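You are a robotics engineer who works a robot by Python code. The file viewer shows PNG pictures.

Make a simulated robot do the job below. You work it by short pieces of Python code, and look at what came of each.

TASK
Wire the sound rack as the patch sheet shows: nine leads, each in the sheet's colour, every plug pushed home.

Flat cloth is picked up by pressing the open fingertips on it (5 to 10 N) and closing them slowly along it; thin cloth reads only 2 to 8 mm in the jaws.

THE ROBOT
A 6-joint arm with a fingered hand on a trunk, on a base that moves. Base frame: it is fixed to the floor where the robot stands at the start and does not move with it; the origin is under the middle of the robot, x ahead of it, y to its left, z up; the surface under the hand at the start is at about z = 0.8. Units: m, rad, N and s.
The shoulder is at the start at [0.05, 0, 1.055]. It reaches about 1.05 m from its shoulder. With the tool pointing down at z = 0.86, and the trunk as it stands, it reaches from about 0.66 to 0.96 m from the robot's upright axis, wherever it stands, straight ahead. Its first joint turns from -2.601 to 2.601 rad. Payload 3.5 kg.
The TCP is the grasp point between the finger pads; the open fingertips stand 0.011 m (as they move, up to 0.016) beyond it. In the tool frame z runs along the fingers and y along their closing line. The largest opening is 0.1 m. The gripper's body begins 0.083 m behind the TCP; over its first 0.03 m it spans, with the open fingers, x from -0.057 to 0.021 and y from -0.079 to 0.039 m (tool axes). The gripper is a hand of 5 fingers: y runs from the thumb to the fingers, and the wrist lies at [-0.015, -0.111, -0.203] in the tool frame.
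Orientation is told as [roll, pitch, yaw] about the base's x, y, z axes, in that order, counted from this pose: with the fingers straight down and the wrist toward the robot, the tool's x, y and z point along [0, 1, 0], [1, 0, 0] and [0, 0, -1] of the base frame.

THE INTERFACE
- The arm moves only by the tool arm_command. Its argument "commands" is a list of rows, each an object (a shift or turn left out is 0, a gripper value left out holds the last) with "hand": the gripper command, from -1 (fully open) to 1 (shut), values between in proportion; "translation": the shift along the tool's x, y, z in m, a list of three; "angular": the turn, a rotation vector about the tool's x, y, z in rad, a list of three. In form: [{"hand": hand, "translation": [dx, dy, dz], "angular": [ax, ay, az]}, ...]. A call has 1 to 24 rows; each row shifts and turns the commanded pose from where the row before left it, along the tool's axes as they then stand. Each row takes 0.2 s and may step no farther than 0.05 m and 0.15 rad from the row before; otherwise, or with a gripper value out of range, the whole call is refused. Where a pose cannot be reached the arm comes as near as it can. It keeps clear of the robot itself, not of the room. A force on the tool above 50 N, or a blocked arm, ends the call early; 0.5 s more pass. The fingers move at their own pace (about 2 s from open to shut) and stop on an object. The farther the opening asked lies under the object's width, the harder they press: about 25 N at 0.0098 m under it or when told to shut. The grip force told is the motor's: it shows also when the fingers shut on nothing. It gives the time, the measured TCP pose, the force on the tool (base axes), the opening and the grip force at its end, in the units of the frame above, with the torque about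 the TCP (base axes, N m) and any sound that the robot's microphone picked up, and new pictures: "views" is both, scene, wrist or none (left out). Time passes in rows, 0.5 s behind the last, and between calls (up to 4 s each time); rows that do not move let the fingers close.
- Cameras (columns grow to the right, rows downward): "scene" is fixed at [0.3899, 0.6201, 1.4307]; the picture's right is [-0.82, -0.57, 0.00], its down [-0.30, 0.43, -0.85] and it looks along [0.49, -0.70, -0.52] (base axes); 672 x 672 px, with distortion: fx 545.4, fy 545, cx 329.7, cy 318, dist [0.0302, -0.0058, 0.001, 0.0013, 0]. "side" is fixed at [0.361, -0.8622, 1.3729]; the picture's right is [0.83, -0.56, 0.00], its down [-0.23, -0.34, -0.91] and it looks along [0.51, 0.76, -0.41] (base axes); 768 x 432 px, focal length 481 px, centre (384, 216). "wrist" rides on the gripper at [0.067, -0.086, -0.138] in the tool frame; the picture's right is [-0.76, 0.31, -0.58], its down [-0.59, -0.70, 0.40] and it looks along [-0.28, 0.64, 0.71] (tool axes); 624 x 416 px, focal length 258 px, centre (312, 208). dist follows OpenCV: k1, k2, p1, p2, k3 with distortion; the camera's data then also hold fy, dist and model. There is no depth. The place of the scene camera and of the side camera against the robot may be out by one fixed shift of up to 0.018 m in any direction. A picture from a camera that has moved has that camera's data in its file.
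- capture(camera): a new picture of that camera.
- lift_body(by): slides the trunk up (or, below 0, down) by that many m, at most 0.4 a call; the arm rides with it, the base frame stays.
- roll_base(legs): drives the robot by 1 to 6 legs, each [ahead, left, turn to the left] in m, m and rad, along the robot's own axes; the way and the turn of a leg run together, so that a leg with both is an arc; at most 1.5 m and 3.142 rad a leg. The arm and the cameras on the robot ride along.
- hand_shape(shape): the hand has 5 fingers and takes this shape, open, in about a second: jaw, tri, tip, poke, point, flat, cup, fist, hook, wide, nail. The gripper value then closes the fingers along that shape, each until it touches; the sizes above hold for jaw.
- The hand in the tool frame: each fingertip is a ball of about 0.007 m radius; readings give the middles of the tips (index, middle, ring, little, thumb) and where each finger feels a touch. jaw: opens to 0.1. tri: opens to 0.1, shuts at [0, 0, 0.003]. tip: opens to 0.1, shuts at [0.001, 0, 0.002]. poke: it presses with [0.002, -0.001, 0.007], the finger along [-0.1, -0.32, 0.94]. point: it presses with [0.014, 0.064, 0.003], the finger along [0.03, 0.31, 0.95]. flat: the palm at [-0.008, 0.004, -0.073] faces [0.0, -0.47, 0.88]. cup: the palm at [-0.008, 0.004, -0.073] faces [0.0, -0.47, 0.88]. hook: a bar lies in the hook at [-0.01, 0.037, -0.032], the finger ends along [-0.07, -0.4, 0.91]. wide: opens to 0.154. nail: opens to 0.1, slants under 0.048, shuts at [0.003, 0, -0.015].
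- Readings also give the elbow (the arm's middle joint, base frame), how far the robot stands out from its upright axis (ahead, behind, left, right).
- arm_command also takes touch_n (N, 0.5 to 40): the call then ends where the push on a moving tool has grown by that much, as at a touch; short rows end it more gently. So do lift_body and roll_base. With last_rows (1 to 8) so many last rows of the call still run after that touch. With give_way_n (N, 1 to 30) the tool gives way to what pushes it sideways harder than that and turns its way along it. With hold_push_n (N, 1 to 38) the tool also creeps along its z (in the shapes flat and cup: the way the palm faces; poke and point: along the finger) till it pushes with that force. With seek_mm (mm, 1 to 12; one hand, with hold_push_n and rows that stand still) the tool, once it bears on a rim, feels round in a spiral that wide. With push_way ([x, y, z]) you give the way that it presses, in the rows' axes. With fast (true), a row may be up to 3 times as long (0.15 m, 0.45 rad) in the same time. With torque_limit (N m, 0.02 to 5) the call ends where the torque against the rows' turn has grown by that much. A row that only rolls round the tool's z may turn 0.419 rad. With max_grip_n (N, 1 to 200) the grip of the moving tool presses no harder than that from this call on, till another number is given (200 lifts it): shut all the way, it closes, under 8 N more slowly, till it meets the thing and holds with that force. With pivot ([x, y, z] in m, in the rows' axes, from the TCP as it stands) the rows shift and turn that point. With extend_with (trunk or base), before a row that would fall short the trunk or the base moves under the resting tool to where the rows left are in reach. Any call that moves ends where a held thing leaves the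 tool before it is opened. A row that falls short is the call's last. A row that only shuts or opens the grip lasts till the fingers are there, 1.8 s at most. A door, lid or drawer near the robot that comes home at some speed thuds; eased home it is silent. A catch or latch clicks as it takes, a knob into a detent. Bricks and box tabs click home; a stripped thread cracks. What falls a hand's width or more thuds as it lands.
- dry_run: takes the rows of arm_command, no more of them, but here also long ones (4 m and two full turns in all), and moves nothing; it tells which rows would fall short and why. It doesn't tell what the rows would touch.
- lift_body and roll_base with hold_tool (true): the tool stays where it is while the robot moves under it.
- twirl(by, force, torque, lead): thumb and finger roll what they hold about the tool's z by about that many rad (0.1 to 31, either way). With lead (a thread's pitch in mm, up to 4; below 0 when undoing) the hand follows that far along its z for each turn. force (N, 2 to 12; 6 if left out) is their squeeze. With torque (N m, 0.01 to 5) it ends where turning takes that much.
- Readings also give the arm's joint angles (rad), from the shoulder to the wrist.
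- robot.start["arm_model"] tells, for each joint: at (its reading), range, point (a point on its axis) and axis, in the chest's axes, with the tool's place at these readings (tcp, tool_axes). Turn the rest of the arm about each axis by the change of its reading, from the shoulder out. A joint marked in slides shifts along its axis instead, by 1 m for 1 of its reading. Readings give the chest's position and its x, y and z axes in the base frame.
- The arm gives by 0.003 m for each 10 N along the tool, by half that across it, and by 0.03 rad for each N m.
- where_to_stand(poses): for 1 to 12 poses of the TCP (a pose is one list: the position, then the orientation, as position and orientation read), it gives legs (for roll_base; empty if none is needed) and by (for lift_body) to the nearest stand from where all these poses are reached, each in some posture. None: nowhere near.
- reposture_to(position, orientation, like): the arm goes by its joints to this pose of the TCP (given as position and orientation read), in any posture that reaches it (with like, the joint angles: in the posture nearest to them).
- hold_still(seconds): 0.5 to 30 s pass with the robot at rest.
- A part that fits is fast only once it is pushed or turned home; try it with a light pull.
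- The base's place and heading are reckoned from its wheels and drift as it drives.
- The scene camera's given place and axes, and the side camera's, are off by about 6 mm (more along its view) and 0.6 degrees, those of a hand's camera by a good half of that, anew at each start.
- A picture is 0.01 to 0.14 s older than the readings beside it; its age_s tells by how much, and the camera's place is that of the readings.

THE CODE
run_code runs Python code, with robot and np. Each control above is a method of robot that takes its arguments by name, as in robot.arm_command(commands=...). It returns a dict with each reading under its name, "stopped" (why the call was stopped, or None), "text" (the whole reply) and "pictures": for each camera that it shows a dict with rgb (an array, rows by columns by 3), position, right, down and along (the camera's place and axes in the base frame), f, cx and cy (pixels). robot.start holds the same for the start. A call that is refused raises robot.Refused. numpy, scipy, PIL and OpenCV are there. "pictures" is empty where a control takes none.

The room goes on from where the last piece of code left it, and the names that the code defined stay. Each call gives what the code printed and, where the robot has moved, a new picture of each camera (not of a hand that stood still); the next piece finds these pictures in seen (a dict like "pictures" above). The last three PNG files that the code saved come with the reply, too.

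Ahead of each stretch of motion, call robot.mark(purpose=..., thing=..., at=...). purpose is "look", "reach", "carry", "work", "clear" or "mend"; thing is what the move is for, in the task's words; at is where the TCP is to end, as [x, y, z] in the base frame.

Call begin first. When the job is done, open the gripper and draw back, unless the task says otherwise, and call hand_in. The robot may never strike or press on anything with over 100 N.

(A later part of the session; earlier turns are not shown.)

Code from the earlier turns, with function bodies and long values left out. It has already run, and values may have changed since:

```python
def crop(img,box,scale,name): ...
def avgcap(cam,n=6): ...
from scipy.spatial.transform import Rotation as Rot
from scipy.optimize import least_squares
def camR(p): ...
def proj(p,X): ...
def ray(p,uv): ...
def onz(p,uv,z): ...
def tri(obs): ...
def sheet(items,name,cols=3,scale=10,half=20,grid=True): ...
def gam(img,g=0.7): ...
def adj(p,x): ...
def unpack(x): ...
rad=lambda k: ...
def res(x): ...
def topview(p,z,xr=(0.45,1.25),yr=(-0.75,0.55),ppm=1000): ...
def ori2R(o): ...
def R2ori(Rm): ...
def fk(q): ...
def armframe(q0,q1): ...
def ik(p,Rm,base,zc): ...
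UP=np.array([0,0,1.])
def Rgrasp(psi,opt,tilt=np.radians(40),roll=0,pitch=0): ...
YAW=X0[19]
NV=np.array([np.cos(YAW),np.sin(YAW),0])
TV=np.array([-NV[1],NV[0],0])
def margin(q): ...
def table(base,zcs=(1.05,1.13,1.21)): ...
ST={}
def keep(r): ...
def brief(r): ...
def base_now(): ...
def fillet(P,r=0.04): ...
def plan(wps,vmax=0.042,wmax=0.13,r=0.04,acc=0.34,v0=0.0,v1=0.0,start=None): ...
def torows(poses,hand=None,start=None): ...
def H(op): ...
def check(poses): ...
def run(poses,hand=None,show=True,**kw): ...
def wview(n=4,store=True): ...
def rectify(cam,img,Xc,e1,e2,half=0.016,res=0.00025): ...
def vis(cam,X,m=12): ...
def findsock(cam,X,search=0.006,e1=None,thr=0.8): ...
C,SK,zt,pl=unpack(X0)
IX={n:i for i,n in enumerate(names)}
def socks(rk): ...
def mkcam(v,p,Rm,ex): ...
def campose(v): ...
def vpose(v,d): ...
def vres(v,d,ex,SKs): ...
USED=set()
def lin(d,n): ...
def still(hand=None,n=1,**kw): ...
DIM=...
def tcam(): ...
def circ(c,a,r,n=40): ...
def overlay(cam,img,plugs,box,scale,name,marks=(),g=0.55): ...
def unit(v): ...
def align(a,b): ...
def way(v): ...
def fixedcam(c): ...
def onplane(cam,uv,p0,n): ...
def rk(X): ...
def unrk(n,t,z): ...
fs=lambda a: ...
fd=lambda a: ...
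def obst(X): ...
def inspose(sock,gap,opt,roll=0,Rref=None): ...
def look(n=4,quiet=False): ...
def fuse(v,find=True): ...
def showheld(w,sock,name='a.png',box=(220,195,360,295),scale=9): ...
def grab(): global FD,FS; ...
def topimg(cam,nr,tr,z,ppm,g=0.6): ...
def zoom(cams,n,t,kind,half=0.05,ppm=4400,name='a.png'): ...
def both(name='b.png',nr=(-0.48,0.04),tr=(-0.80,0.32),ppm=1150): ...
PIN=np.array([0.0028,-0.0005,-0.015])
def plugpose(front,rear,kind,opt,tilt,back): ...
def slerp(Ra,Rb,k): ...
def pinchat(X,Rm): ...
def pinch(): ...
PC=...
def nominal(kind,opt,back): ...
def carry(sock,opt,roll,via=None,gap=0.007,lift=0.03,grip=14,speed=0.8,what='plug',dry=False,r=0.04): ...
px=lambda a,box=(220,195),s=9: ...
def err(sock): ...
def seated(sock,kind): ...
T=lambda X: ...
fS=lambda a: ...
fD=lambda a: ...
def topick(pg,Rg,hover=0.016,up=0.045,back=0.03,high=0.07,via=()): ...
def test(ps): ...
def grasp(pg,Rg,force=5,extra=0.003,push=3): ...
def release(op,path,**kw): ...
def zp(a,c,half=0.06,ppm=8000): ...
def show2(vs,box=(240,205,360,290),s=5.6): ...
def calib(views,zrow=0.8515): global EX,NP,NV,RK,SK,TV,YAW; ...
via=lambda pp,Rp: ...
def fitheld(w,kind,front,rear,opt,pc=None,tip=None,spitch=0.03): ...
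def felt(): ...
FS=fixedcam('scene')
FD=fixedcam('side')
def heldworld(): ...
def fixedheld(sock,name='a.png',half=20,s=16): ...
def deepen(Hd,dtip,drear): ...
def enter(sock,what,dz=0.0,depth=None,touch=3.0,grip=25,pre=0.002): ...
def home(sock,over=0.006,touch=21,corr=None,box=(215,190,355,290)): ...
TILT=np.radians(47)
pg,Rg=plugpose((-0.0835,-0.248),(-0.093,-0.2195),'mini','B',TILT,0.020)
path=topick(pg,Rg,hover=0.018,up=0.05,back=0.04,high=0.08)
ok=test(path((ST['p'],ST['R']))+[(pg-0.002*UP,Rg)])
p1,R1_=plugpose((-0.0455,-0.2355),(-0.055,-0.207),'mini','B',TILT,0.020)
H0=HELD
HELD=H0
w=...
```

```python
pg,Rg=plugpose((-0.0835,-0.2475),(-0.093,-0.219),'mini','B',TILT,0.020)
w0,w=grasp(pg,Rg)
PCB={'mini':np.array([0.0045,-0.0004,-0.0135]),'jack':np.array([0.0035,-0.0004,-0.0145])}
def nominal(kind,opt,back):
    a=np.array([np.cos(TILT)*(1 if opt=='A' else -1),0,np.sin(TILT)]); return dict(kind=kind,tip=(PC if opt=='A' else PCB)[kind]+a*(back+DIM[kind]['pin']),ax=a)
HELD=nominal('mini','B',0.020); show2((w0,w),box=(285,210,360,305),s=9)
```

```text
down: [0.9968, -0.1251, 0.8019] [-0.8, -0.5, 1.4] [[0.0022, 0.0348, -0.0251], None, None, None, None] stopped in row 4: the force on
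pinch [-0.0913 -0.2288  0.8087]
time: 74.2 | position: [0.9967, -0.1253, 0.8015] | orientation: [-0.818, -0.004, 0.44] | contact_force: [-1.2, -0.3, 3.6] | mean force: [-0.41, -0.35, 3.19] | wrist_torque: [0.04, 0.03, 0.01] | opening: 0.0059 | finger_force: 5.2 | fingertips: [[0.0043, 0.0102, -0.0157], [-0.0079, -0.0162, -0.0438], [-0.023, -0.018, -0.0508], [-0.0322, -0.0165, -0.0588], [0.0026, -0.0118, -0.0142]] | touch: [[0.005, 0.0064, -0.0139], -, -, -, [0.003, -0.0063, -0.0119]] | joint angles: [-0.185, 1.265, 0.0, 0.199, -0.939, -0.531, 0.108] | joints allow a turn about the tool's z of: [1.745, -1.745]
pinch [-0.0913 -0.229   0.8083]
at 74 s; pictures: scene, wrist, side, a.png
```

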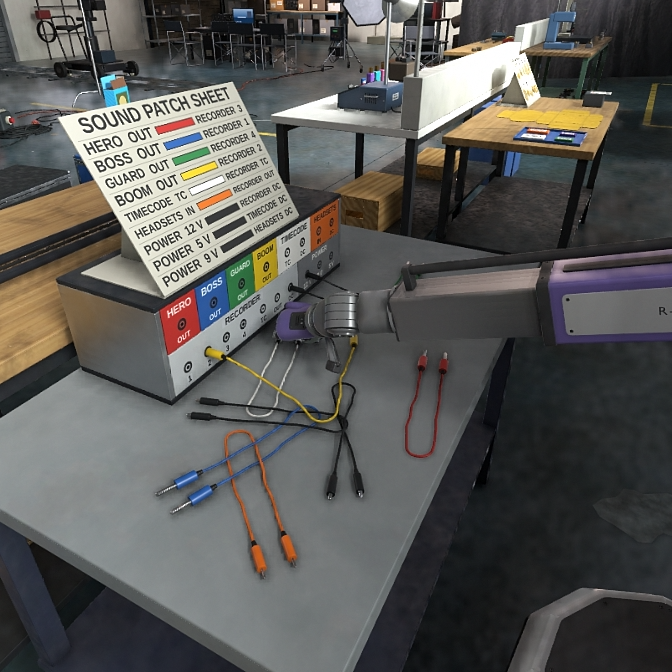

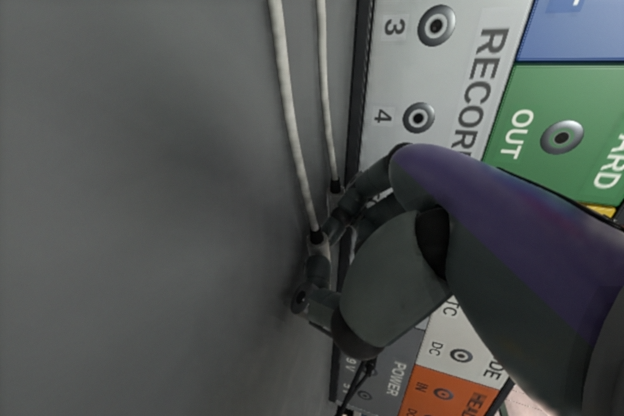

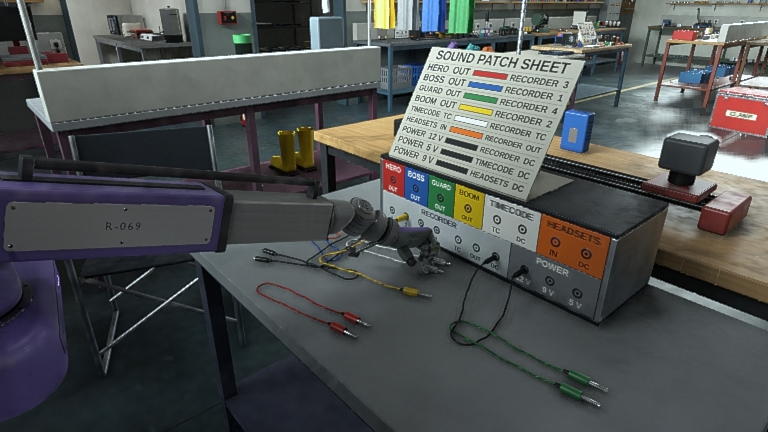

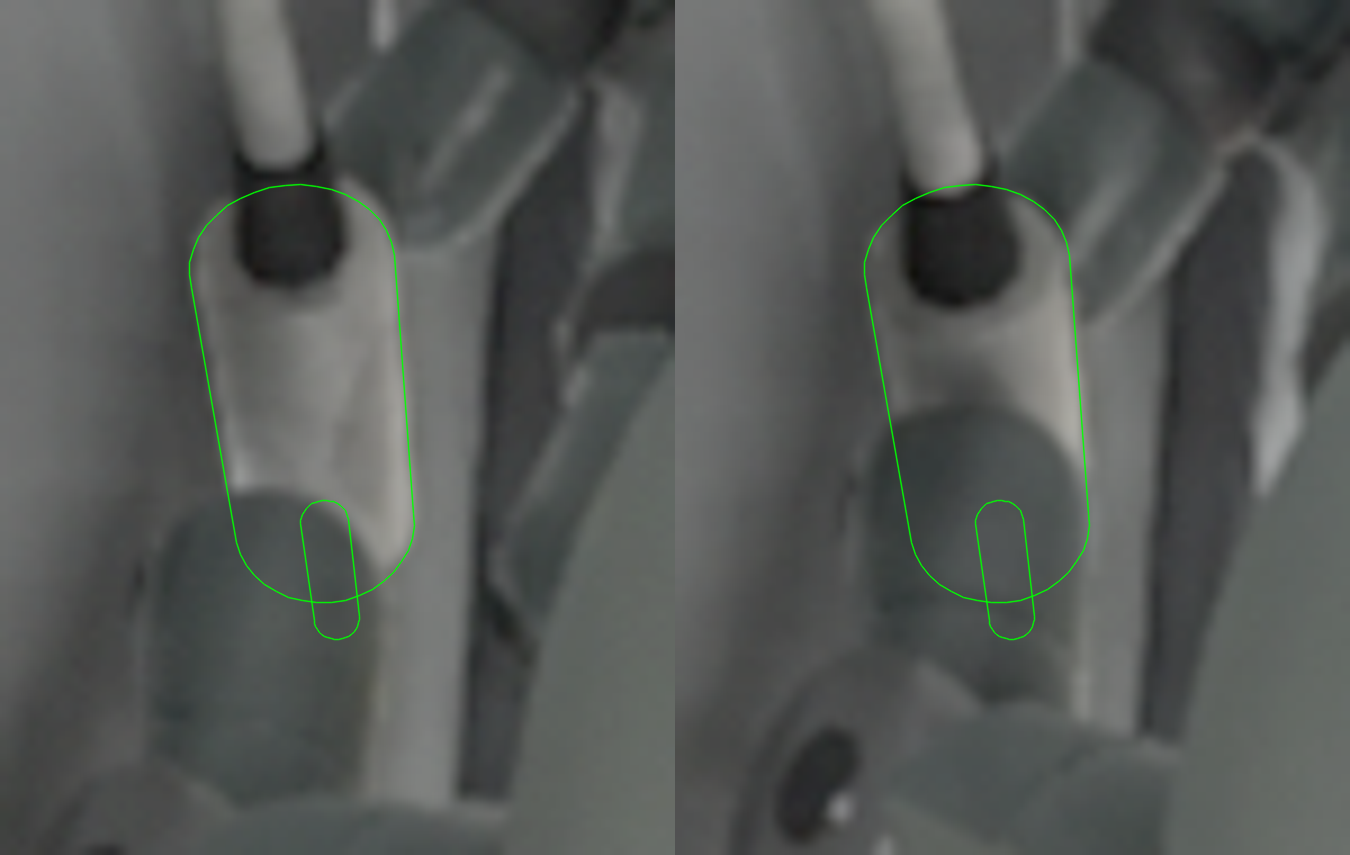

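```python
p0,R_=ST['p'].copy(),ST['R'].copy()
Rk=Rgrasp(YAW+np.radians(-42),'B',TILT); pk=pinchat(unrk(-0.146,-0.217,rk(pinch())[2]+0.0012),Rk)
ps=plan([(p0+0.014*UP-0.004*NV,R_,0.3),(pk+0.014*UP,Rk,0.6),(pk,Rk,0.3)],r=0.012); check(ps)
robot.mark(purpose="carry",thing="white lead's outer plug, aside",at=[float(x) for x in pk])
r=run(ps,1.0)
pg,Rg=plugpose((-0.0455,-0.2355),(-0.055,-0.207),'mini','B',TILT,0.020)
if not r['stopped']:
    robot.mark(purpose="reach",thing="white lead's inner plug",at=[float(x) for x in pg])
    ST['contact_force']=[0,0,0]
    r=release(0.022,lambda st:plan([(st[0]+0.028*UP,st[1],0.5),(pg+0.028*UP-0.012*NV,Rg,0.7),(pg+0.018*UP-0.003*NV,Rg,0.4)],start=st,r=0.02))
    w=look(); P_=rk(pinch()); print(P_); c_=(round(P_[0],2),round(P_[1],2)); grab(); zoom([w['cam'],FD],*c_,'mini',half=0.06,ppm=5500)
    crop(gam(w['rgb'],0.6),(250,170,410,330),7,'b.png')
```

```text
10 rows; clear {'rack': (0.049, 'idxpip'), 'sheet': (0.123, 'litk'), 'table': (0.003, 'thumbip')} slide 0.122..0.193 q5 -0.54..-0.26 |q4| 0.93 |q6| 1.52 dq 0.35
time: 76.6 | position: [0.9443, -0.1144, 0.8015] | orientation: [-0.823, 0.006, 0.958] | contact_force: [-0.2, -0.3, 2.7] | wrist_torque: [-0.03, 0.04, -0.01] | opening: 0.0052 | finger_force: 5.0 | fingertips: [[0.0043, 0.0102, -0.0157], [-0.0082, -0.0155, -0.0473], [-0.0229, -0.0187, -0.0536], [-0.0311, -0.0164, -0.0611], [0.002, -0.012, -0.0153]] | touch: [[0.0052, 0.0051, -0.0134], -, -, -, [0.003, -0.0058, -0.0121]] | joint angles: [-0.073, 1.23, 0.0, 0.126, 0.387, -0.26, -1.506] | joints allow a turn about the tool's z of: [0.175, -2.618]
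   off target mm [1.2 1.6 0.2] rad [-0.006  0.001  0.   ]
10 rows; clear {'rack': (0.009, 'idxpip'), 'sheet': (0.091, 'litk'), 'table': (0.012, 'thumbip')} slide 0.123..0.229 q5 -0.57..-0.27 |q4| 0.90 |q6| 1.48 dq 0.34
time: 80.2 | position: [1.0303, -0.1101, 0.8172] | orientation: [-0.815, 0.004, 0.444] | contact_force: [0.5, 0.4, 0.0] | wrist_torque: [0.01, 0.0, 0.04] | opening: 0.0227 | finger_force: 0.1 | fingertips: [[0.0028, 0.0187, -0.013], [-0.0094, -0.0121, -0.0321], [-0.0232, -0.0157, -0.0416], [-0.0329, -0.0151, -0.0482], [0.0025, -0.0191, -0.0148]] | joint angles: [-0.195, 1.306, 0.0, 0.229, -0.883, -0.562, 0.045] | joints allow a turn about the tool's z of: [1.571, -1.396]
   off target mm [ 1.5 -0.9 -1.1]
look: socks ['TC_TC', 'TC_DC'] d [-0.8 -1.2 -0.6  0.3 -1.3 -0.6] res [0.07 0.1 ]
[-0.0543 -0.2189  0.8249]
at 80 s; pictures: scene, wrist, side, a.png, b.png
```

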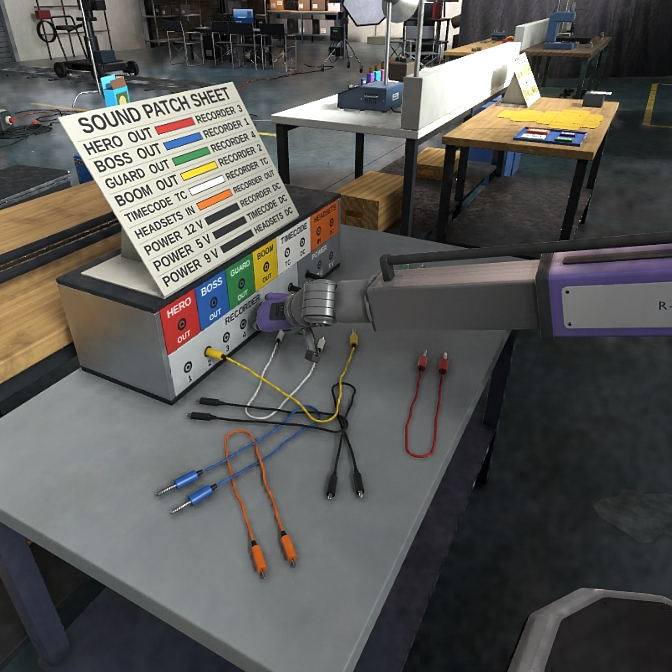

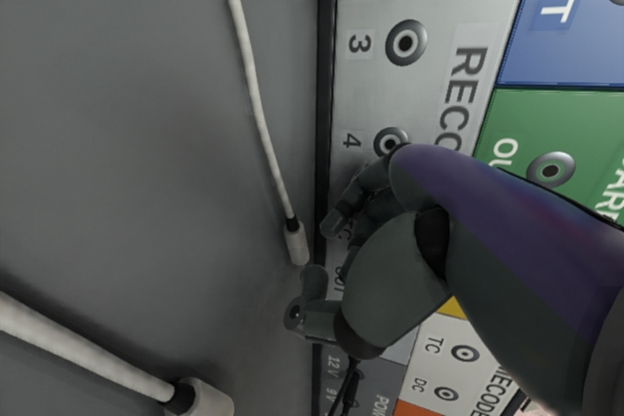

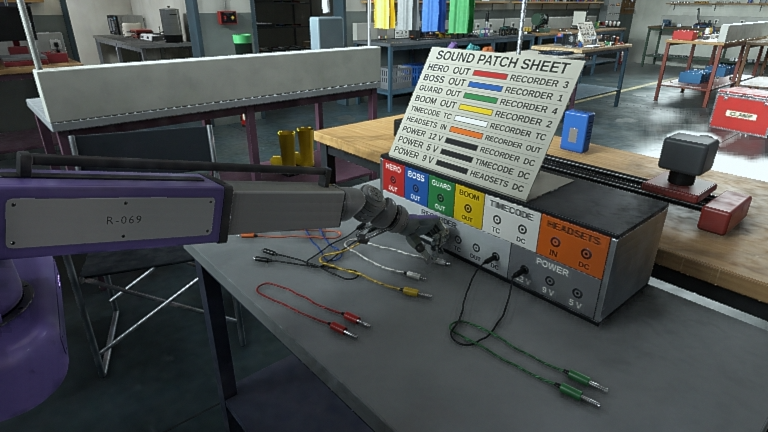

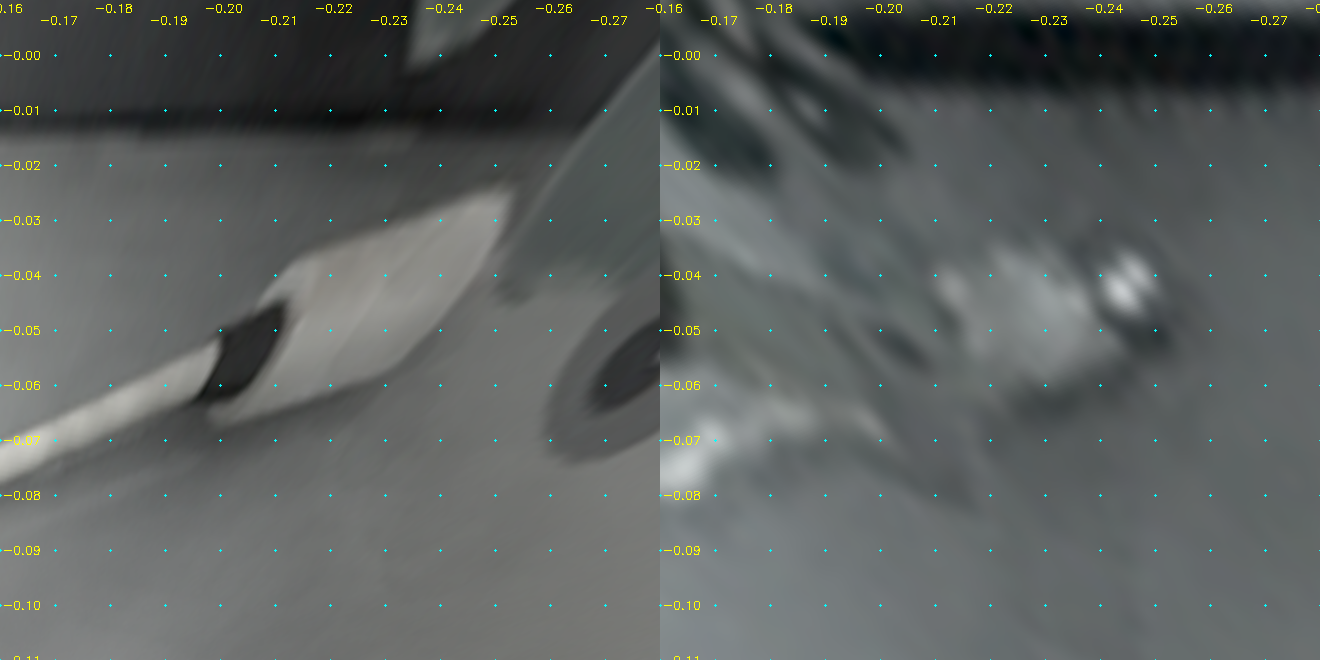

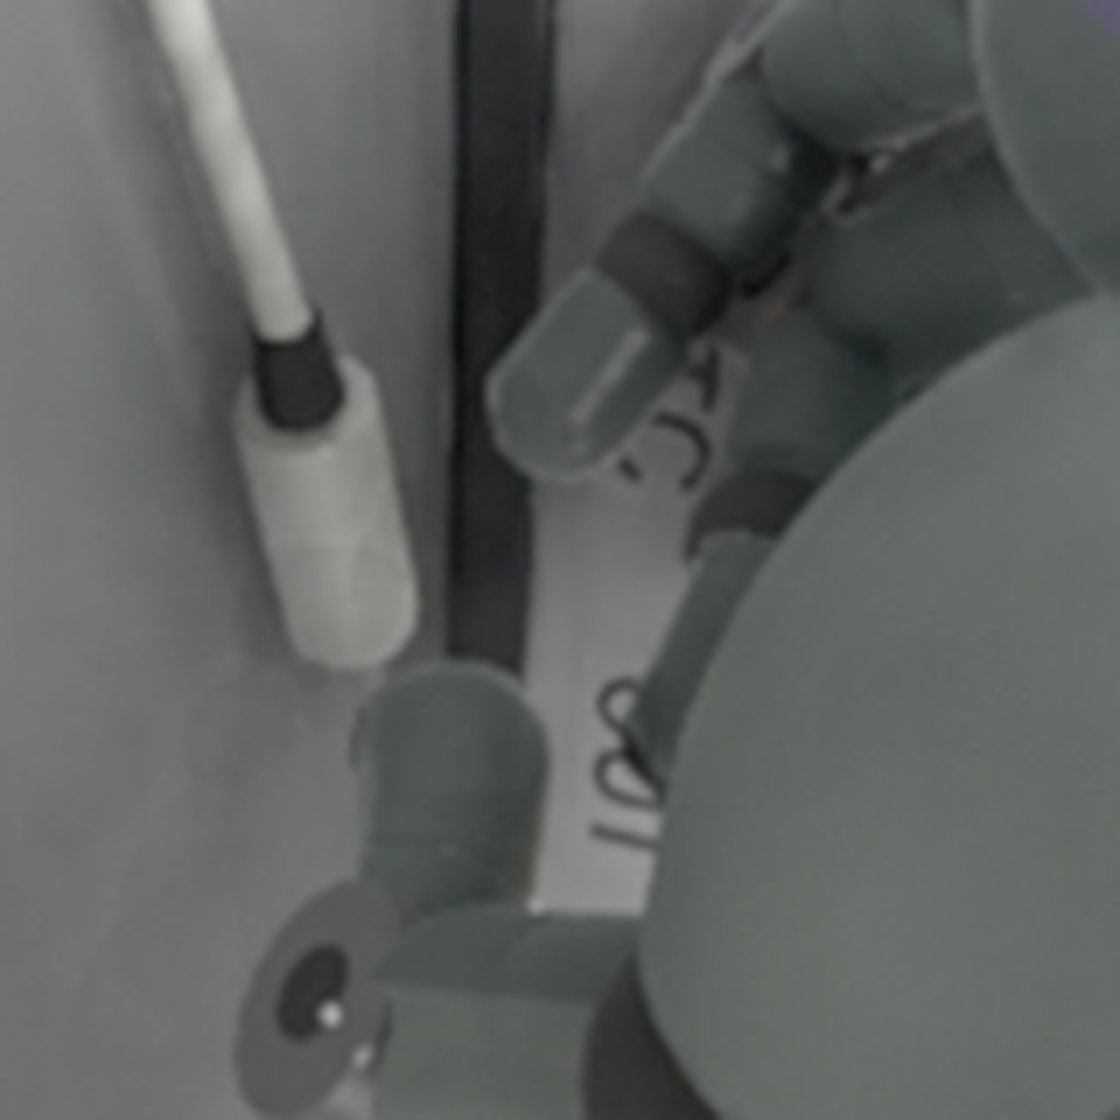

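```python
pg,Rg=plugpose((-0.042,-0.236),(-0.052,-0.207),'mini','B',TILT,0.0205)
c0=pg+Rg@PIN-0.001*NV; Rg=Rot.from_euler('z',np.radians(2.5)).as_matrix()@Rg; pg=pinchat(c0,Rg); check([(pg,Rg)])
w0,w=grasp(pg,Rg)
HELD=nominal('mini','B',0.0205); show2((w0,w),box=(285,210,360,305),s=9)
grab(); overlay(FD,FD['rgb'],[heldworld()],(415,240,460,275),24,'b.png',g=0.8)
```

```text
1 rows; clear {'rack': (0.006, 'idxpip'), 'sheet': (0.11, 'litk'), 'table': (0.002, 'thumbip')} slide 0.234..0.234 q5 -0.50..-0.50 |q4| 0.88 |q6| 0.02 dq 0.00
down: [1.034, -0.1065, 0.8005] [0.5, 0.3, 0.9] [[0.0056, 0.0182, -0.0057], None, None, None, None] stopped in row 6: the force on
pinch [-0.0511 -0.2166  0.8083]
time: 84.0 | position: [1.0338, -0.1063, 0.8006] | orientation: [-0.825, -0.004, 0.496] | contact_force: [-0.1, -0.2, 3.3] | mean force: [0.55, -0.56, 3.0] | wrist_torque: [0.03, -0.04, 0.0] | opening: 0.0071 | finger_force: 4.6 | fingertips: [[0.0032, 0.0108, -0.0155], [-0.0076, -0.0145, -0.0402], [-0.0231, -0.0177, -0.0481], [-0.0326, -0.0182, -0.0565], [0.0034, -0.0124, -0.0151]] | touch: [[0.0052, 0.0065, -0.0129], -, -, -, [0.0018, -0.0063, -0.0134]] | joint angles: [-0.19, 1.279, 0.0, 0.232, -0.894, -0.499, 0.033] | joints allow a turn about the tool's z of: [1.571, -1.396]
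pinch [-0.0512 -0.2163  0.8083]
at 84 s; pictures: scene, wrist, side, a.png, b.png
```

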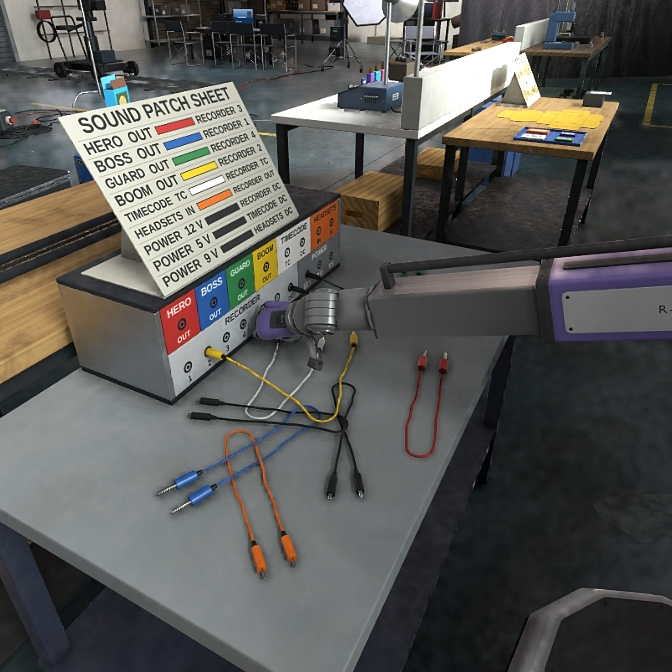

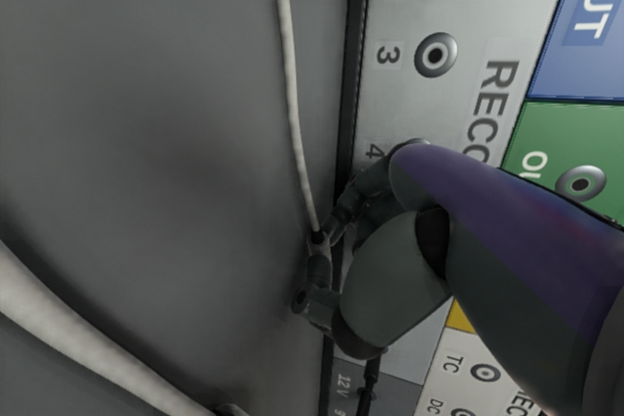

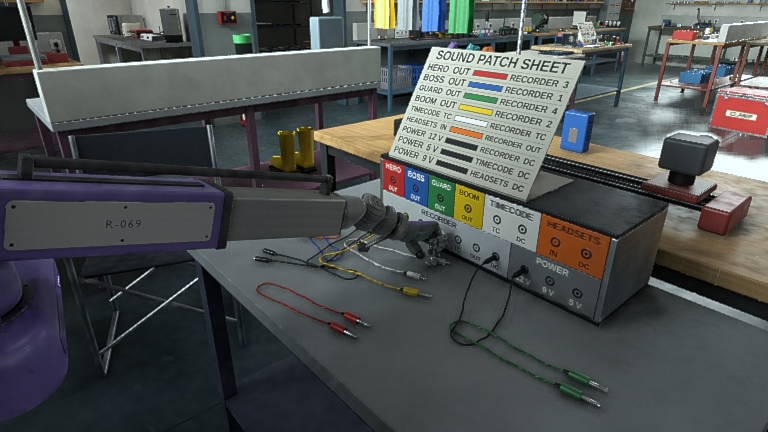

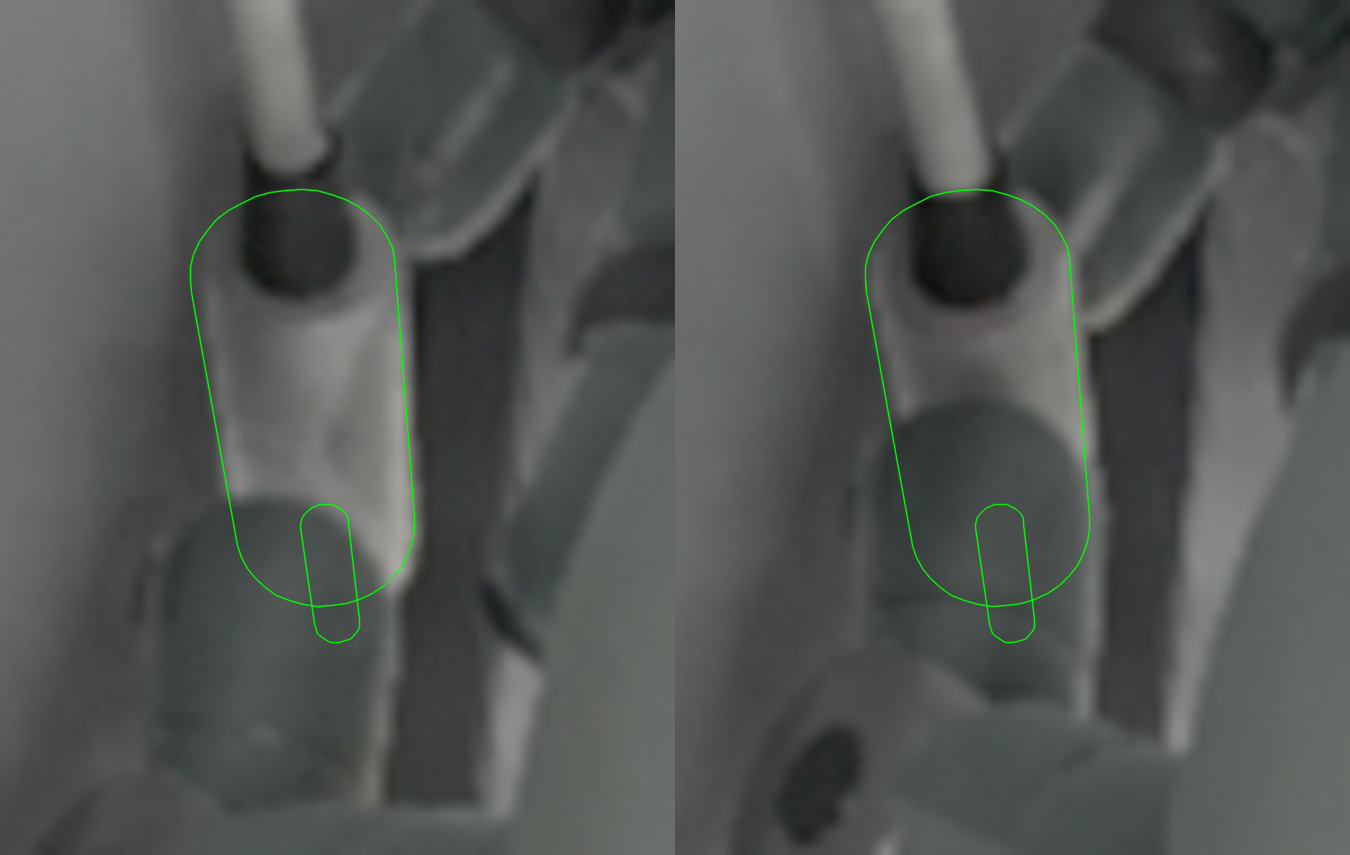

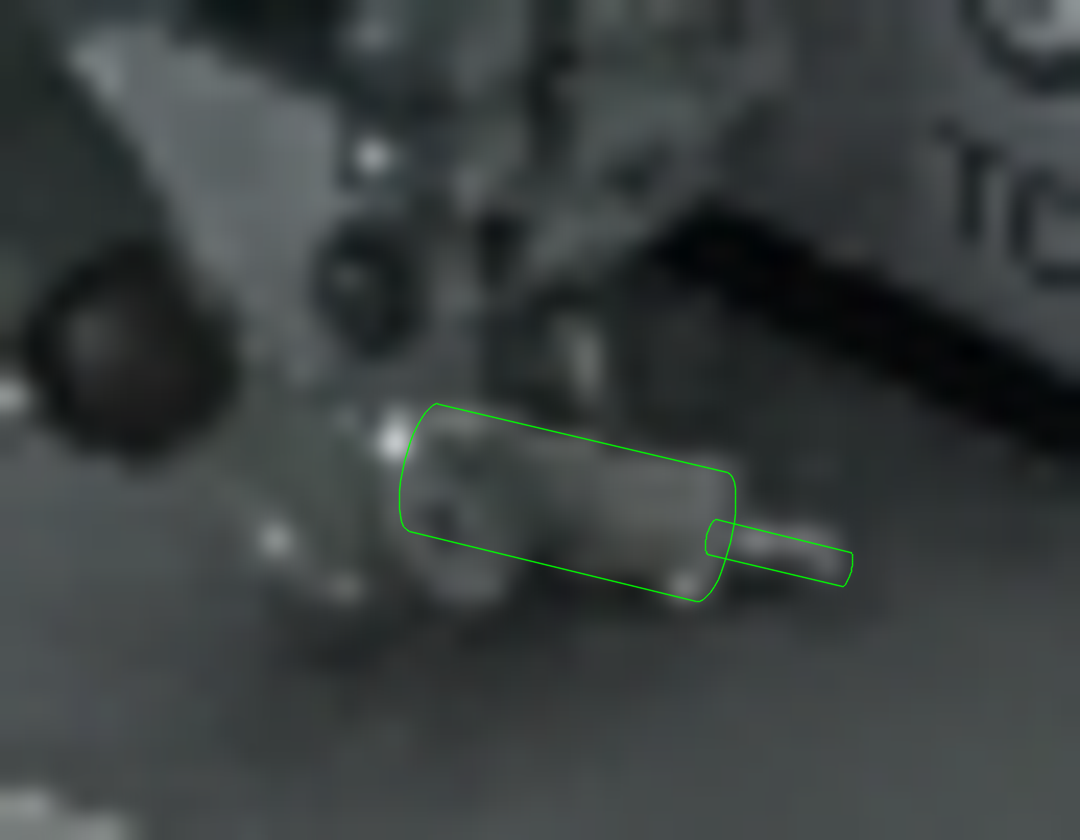

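```python
def showheld(w,sock,name='a.png',box=None,scale=9):
    if box is None: box=(215,190,355,290) if HELD['ax'][0]>0 else (270,205,380,325)
    overlay(tcam(),w['rgb'],[(HELD['tip'],HELD['ax'],HELD['kind'])],box,scale,name,marks=[w['tR'].T@(SK[IX[sock]]-w['tp']),HELD['tip']+HELD['ax']*((SK[IX[sock]]-w['tp']-w['tR']@HELD['tip'])@NV)])
    e=rk(w['tp']+w['tR']@HELD['tip'])-rk(SK[IX[sock]]); a=w['tR']@HELD['ax']; print('tip-socket (n,t,z) mm',(e*1000).round(1),'axis t,z deg',np.degrees([a@TV,a[2]]).round(1))
def carry(sock,opt,roll,via=None,gap=0.007,lift=0.03,grip=22,speed=0.8,what='plug',dry=False,r=0.04,liftback=0.0,wmax=0.13):
    pp,Rp=inspose(sock,gap,opt,roll); p0,R_=ST['p'],ST['R']
    wps=[(p0+lift*UP-liftback*NV,R_,0.3)]+[(v[0],v[1],speed) for v in (via(pp,Rp) if via else [])]+[(pp-0.02*NV,Rp,speed),(pp,Rp,0.35)]
    ps=plan(wps,r=r,wmax=wmax); ps.append(ps[-1]); full=ps+[inspose(sock,-DIM[HELD['kind']]['pin']-0.002,opt,roll)]
    if dry: test(full); return ps
    check(full)
    robot.mark(purpose="carry",thing=what,at=[float(x) for x in pp])
    r_=run(ps,1.0,max_grip_n=grip); w=look(); showheld(w,sock)
    global FS,FD
    FS=fixedcam('scene'); FD=fixedcam('side'); FS['rgb']=avgcap('scene',3)['rgb']; FD['rgb']=avgcap('side',3)['rgb']; fixedheld(sock,'b.png')
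    return w
HELD['tip']=HELD['tip']+0.0015*(ST['R'].T@-UP)
kw=dict(what="white lead's plug to RECORDER TC",lift=0.035,liftback=0.008,speed=0.7)
ps=carry('R_TC','B',0.0,dry=True,**kw)
w=carry('R_TC','B',0.0,**kw)
```

```text
21 rows; clear {'rack': (0.002, 'litp'), 'sheet': (0.061, 'palm'), 'table': (0.01, 'thumbip')} slide 0.194..0.291 q5 -1.00..-0.33 |q4| 1.02 |q6| 2.51 dq 0.34
every row is in reach
21 rows; clear {'rack': (0.002, 'litp'), 'sheet': (0.061, 'palm'), 'table': (0.01, 'thumbip')} slide 0.194..0.291 q5 -1.00..-0.33 |q4| 1.02 |q6| 2.51 dq 0.34
time: 88.5 | position: [1.0528, -0.1108, 0.8463] | orientation: [-0.821, -0.001, 1.69] | contact_force: [-0.2, 0.5, -1.1] | wrist_torque: [-0.01, 0.06, -0.02] | opening: 0.004 | finger_force: 9.7 | fingertips: [[0.0037, 0.0087, -0.0155], [-0.0073, -0.015, -0.0489], [-0.0236, -0.0193, -0.0556], [-0.0319, -0.0168, -0.0625], [0.0035, -0.011, -0.0154]] | touch: [[0.006, 0.0052, -0.0134], -, -, -, [0.0052, -0.0062, -0.0108]] | joint angles: [0.096, 1.36, 0.0, 0.271, 1.019, -0.995, -2.508] | joints allow a turn about the tool's z of: [1.571, -1.222]
   off target mm [ 1.8  1.6 -0.9] rad [ 0.001 -0.001 -0.001]
look: socks ['R_OUT'] d [-0.5 -0.6 -1.4  0.7  0.3 -0.1] res [0.04]
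tip-socket (n,t,z) mm [-5.6  0.8 -2.2] axis t,z deg [-0.1  0. ]
at 89 s; pictures: scene, wrist, side, a.png, b.png
```

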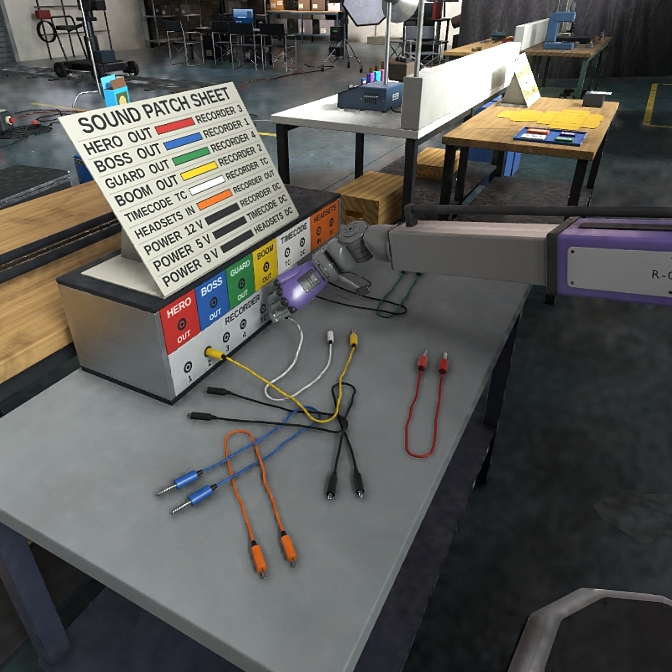

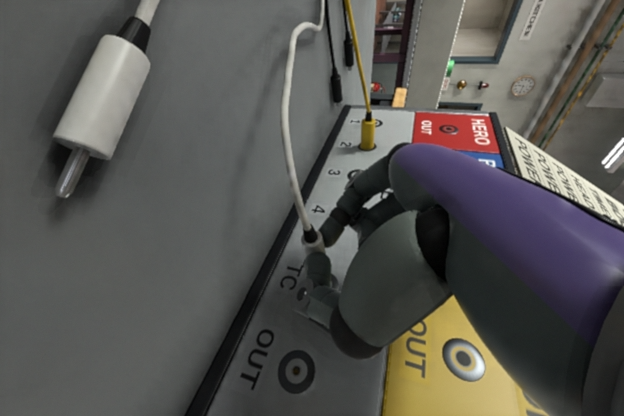

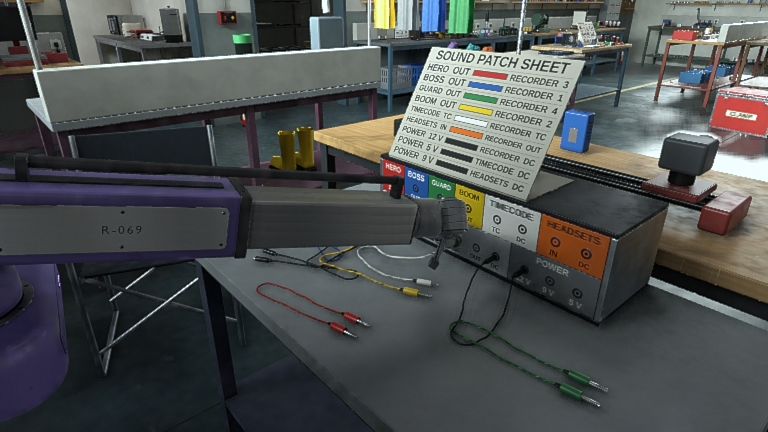

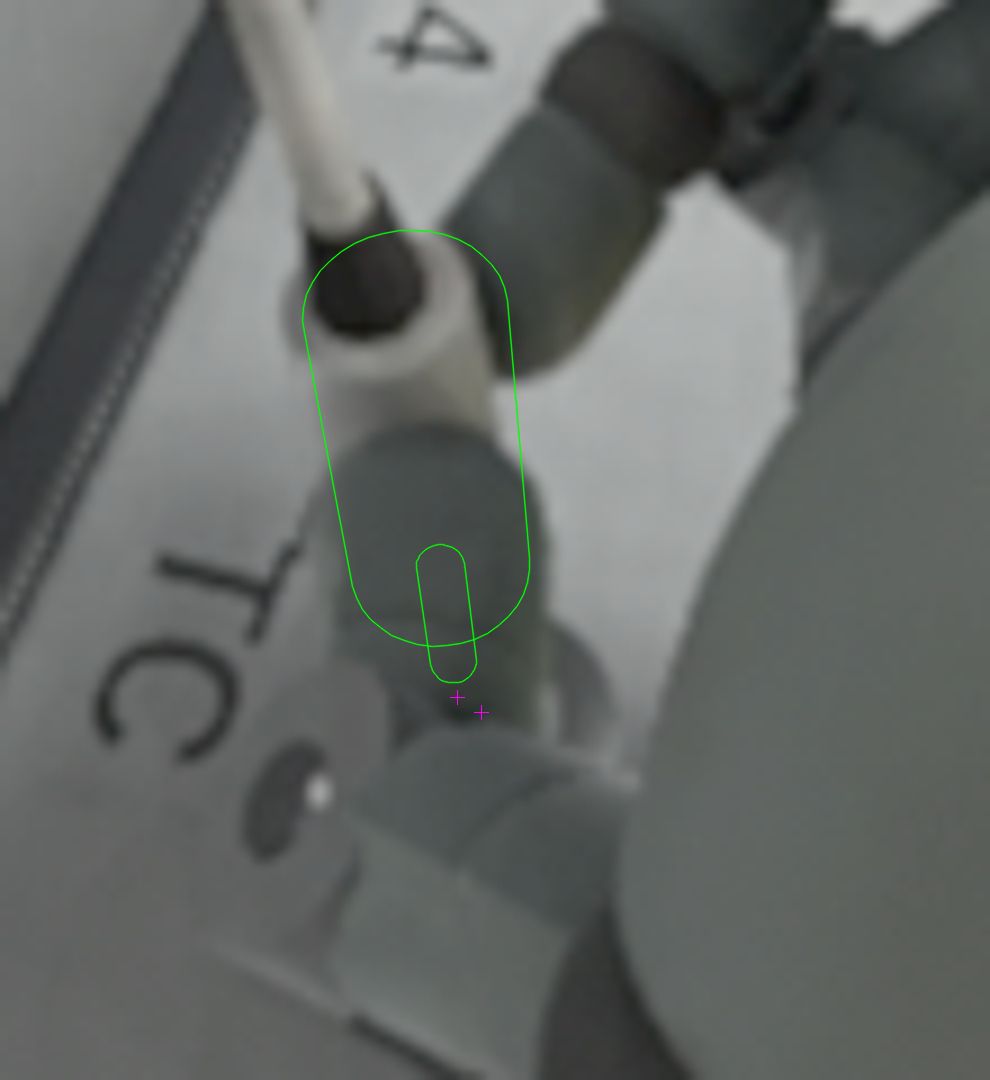

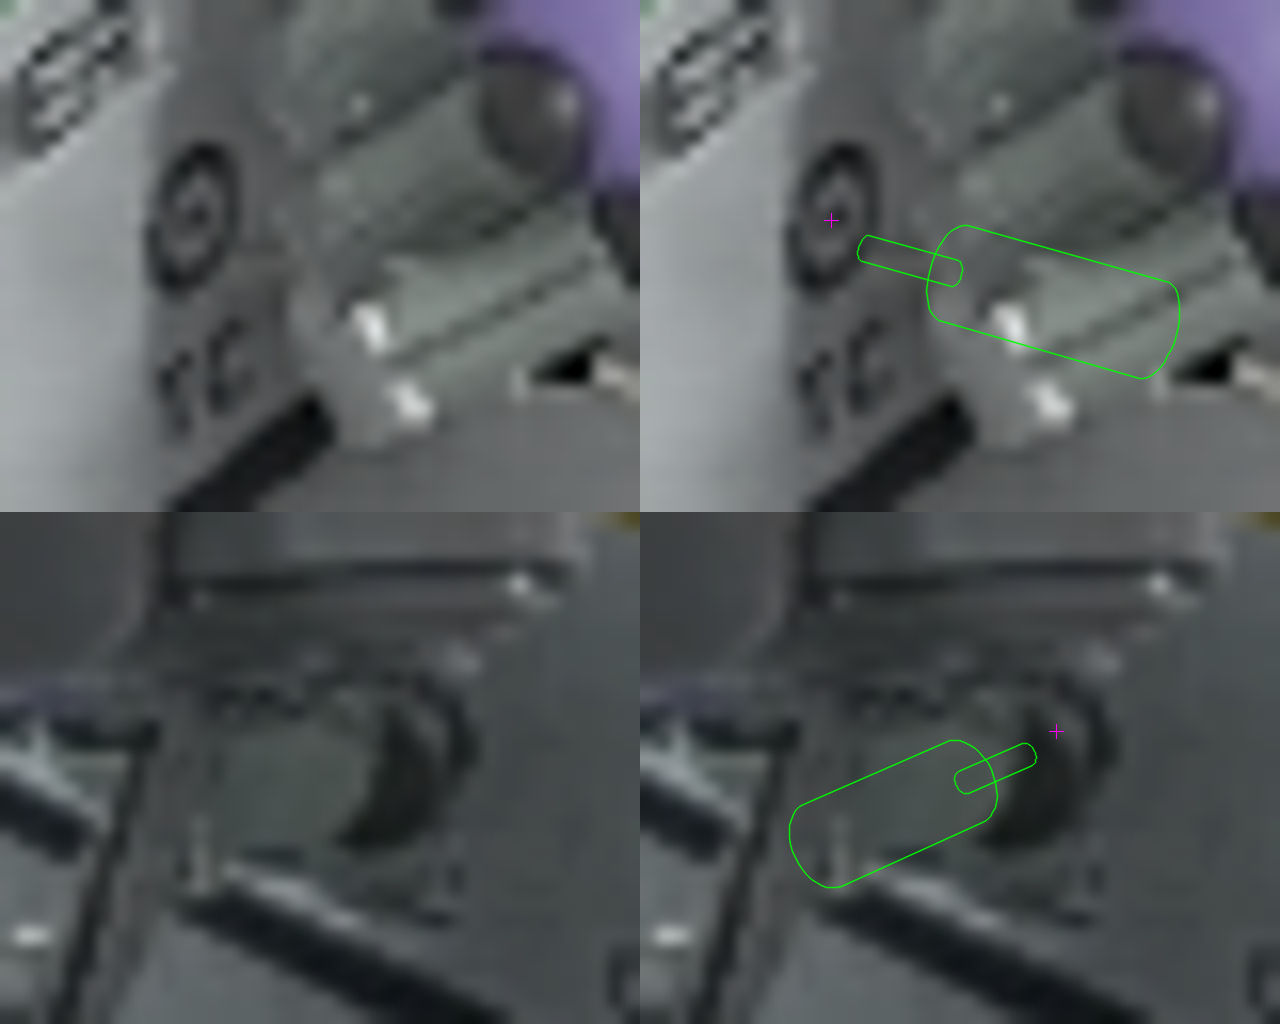

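```python
def fitB(rear,slope,box=(270,205),s=9,yaw0=None):
    """rear: pixel of the rear face's middle; slope: dx/dy of the plug's axis in the picture; keeps yaw and sideways place"""
    global HELD
    D=DIM[HELD['kind']]; L=D['pin']+D['body']; cam=tcam(); b0=HELD['tip']-HELD['ax']*L; a0=HELD['ax']; rear=px(rear,box,s); ydir=np.array([0,1.,0])
    def model(x): return b0+x[:3],Rot.from_rotvec(x[3]*ydir).apply(a0)
    def f(x):
        b,a=model(x); u=proj(cam,np.array([b,b+a*D['body']])); d=u[1]-u[0]
        return np.r_[(u[0]-rear)/0.3,(d[0]/d[1]-slope)/0.01,x[1]/0.0004,(x[:3]@a0)/0.001]
    s_=least_squares(f,np.zeros(4),x_scale=1e-3); b,a=model(s_.x); HELD=dict(kind=HELD['kind'],tip=b+a*L,ax=a); print('rear shift mm',(s_.x[:3]*1000).round(1),'pitch',np.degrees(s_.x[3]).round(1))
fitB((375,305),0.215); print(err('R_TC'),ST['R']@HELD['ax'])
def closer(sock,gap=0.003,dz=0.0,wait=1):
    pp,Rp=inspose(sock,gap,None,Rref=ST['R']); pp=pp+dz*UP
    ps=[(ST['p']+(pp-ST['p'])*k,slerp(ST['R'],Rp,k)) for k in (0.5,1.0)]+[(pp,Rp)]*wait
    r=run(ps,1.0,max_grip_n=25); w=look(); showheld(w,sock)
    global FS,FD
    FS=fixedcam('scene'); FD=fixedcam('side'); FS['rgb']=avgcap('scene',4)['rgb']; FD['rgb']=avgcap('side',2)['rgb']; fixedheld(sock,'b.png'); return w
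robot.mark(purpose="work",thing="white lead's plug into RECORDER TC",at=[float(x) for x in inspose('R_TC',-0.014,None,Rref=ST['R'])[0]])
w=closer('R_TC',0.003,0.0005,wait=3)
```

```text
rear shift mm [ 1.4 -0.   1.4] pitch -2.4
[-0.0055  0.0008 -0.0023] [0.992  0.1186 0.0425]
time: 89.6 | position: [1.0547, -0.1121, 0.851] | orientation: [-0.768, 0.001, 1.695] | contact_force: [0.0, -0.4, -0.4] | mean force: [-0.3, 0.04, -0.03] | wrist_torque: [0.01, -0.02, -0.02] | opening: 0.004 | finger_force: 11.7 | fingertips: [[0.0037, 0.0087, -0.0155], [-0.0073, -0.015, -0.0489], [-0.0236, -0.0193, -0.0556], [-0.0319, -0.0168, -0.0625], [0.0035, -0.011, -0.0154]] | touch: [[0.0069, 0.0045, -0.0144], -, -, -, [0.0051, -0.0065, -0.0109]] | joint angles: [0.094, 1.377, 0.0, 0.279, 0.974, -1.035, -2.445] | joints allow a turn about the tool's z of: [1.396, -1.222]
   off target mm [-0.  -0.2  2.3] rad [-0.004  0.01   0.004]
look: socks ['R_OUT'] d [ 0.4 -0.2 -1.7  1.3 -1.   0.7] res [0.04]
tip-socket (n,t,z) mm [-2.7 -0.3  0.9] axis t,z deg [ 0.3 -0.5]
at 90 s; pictures: scene, wrist, side, a.png, b.png
```

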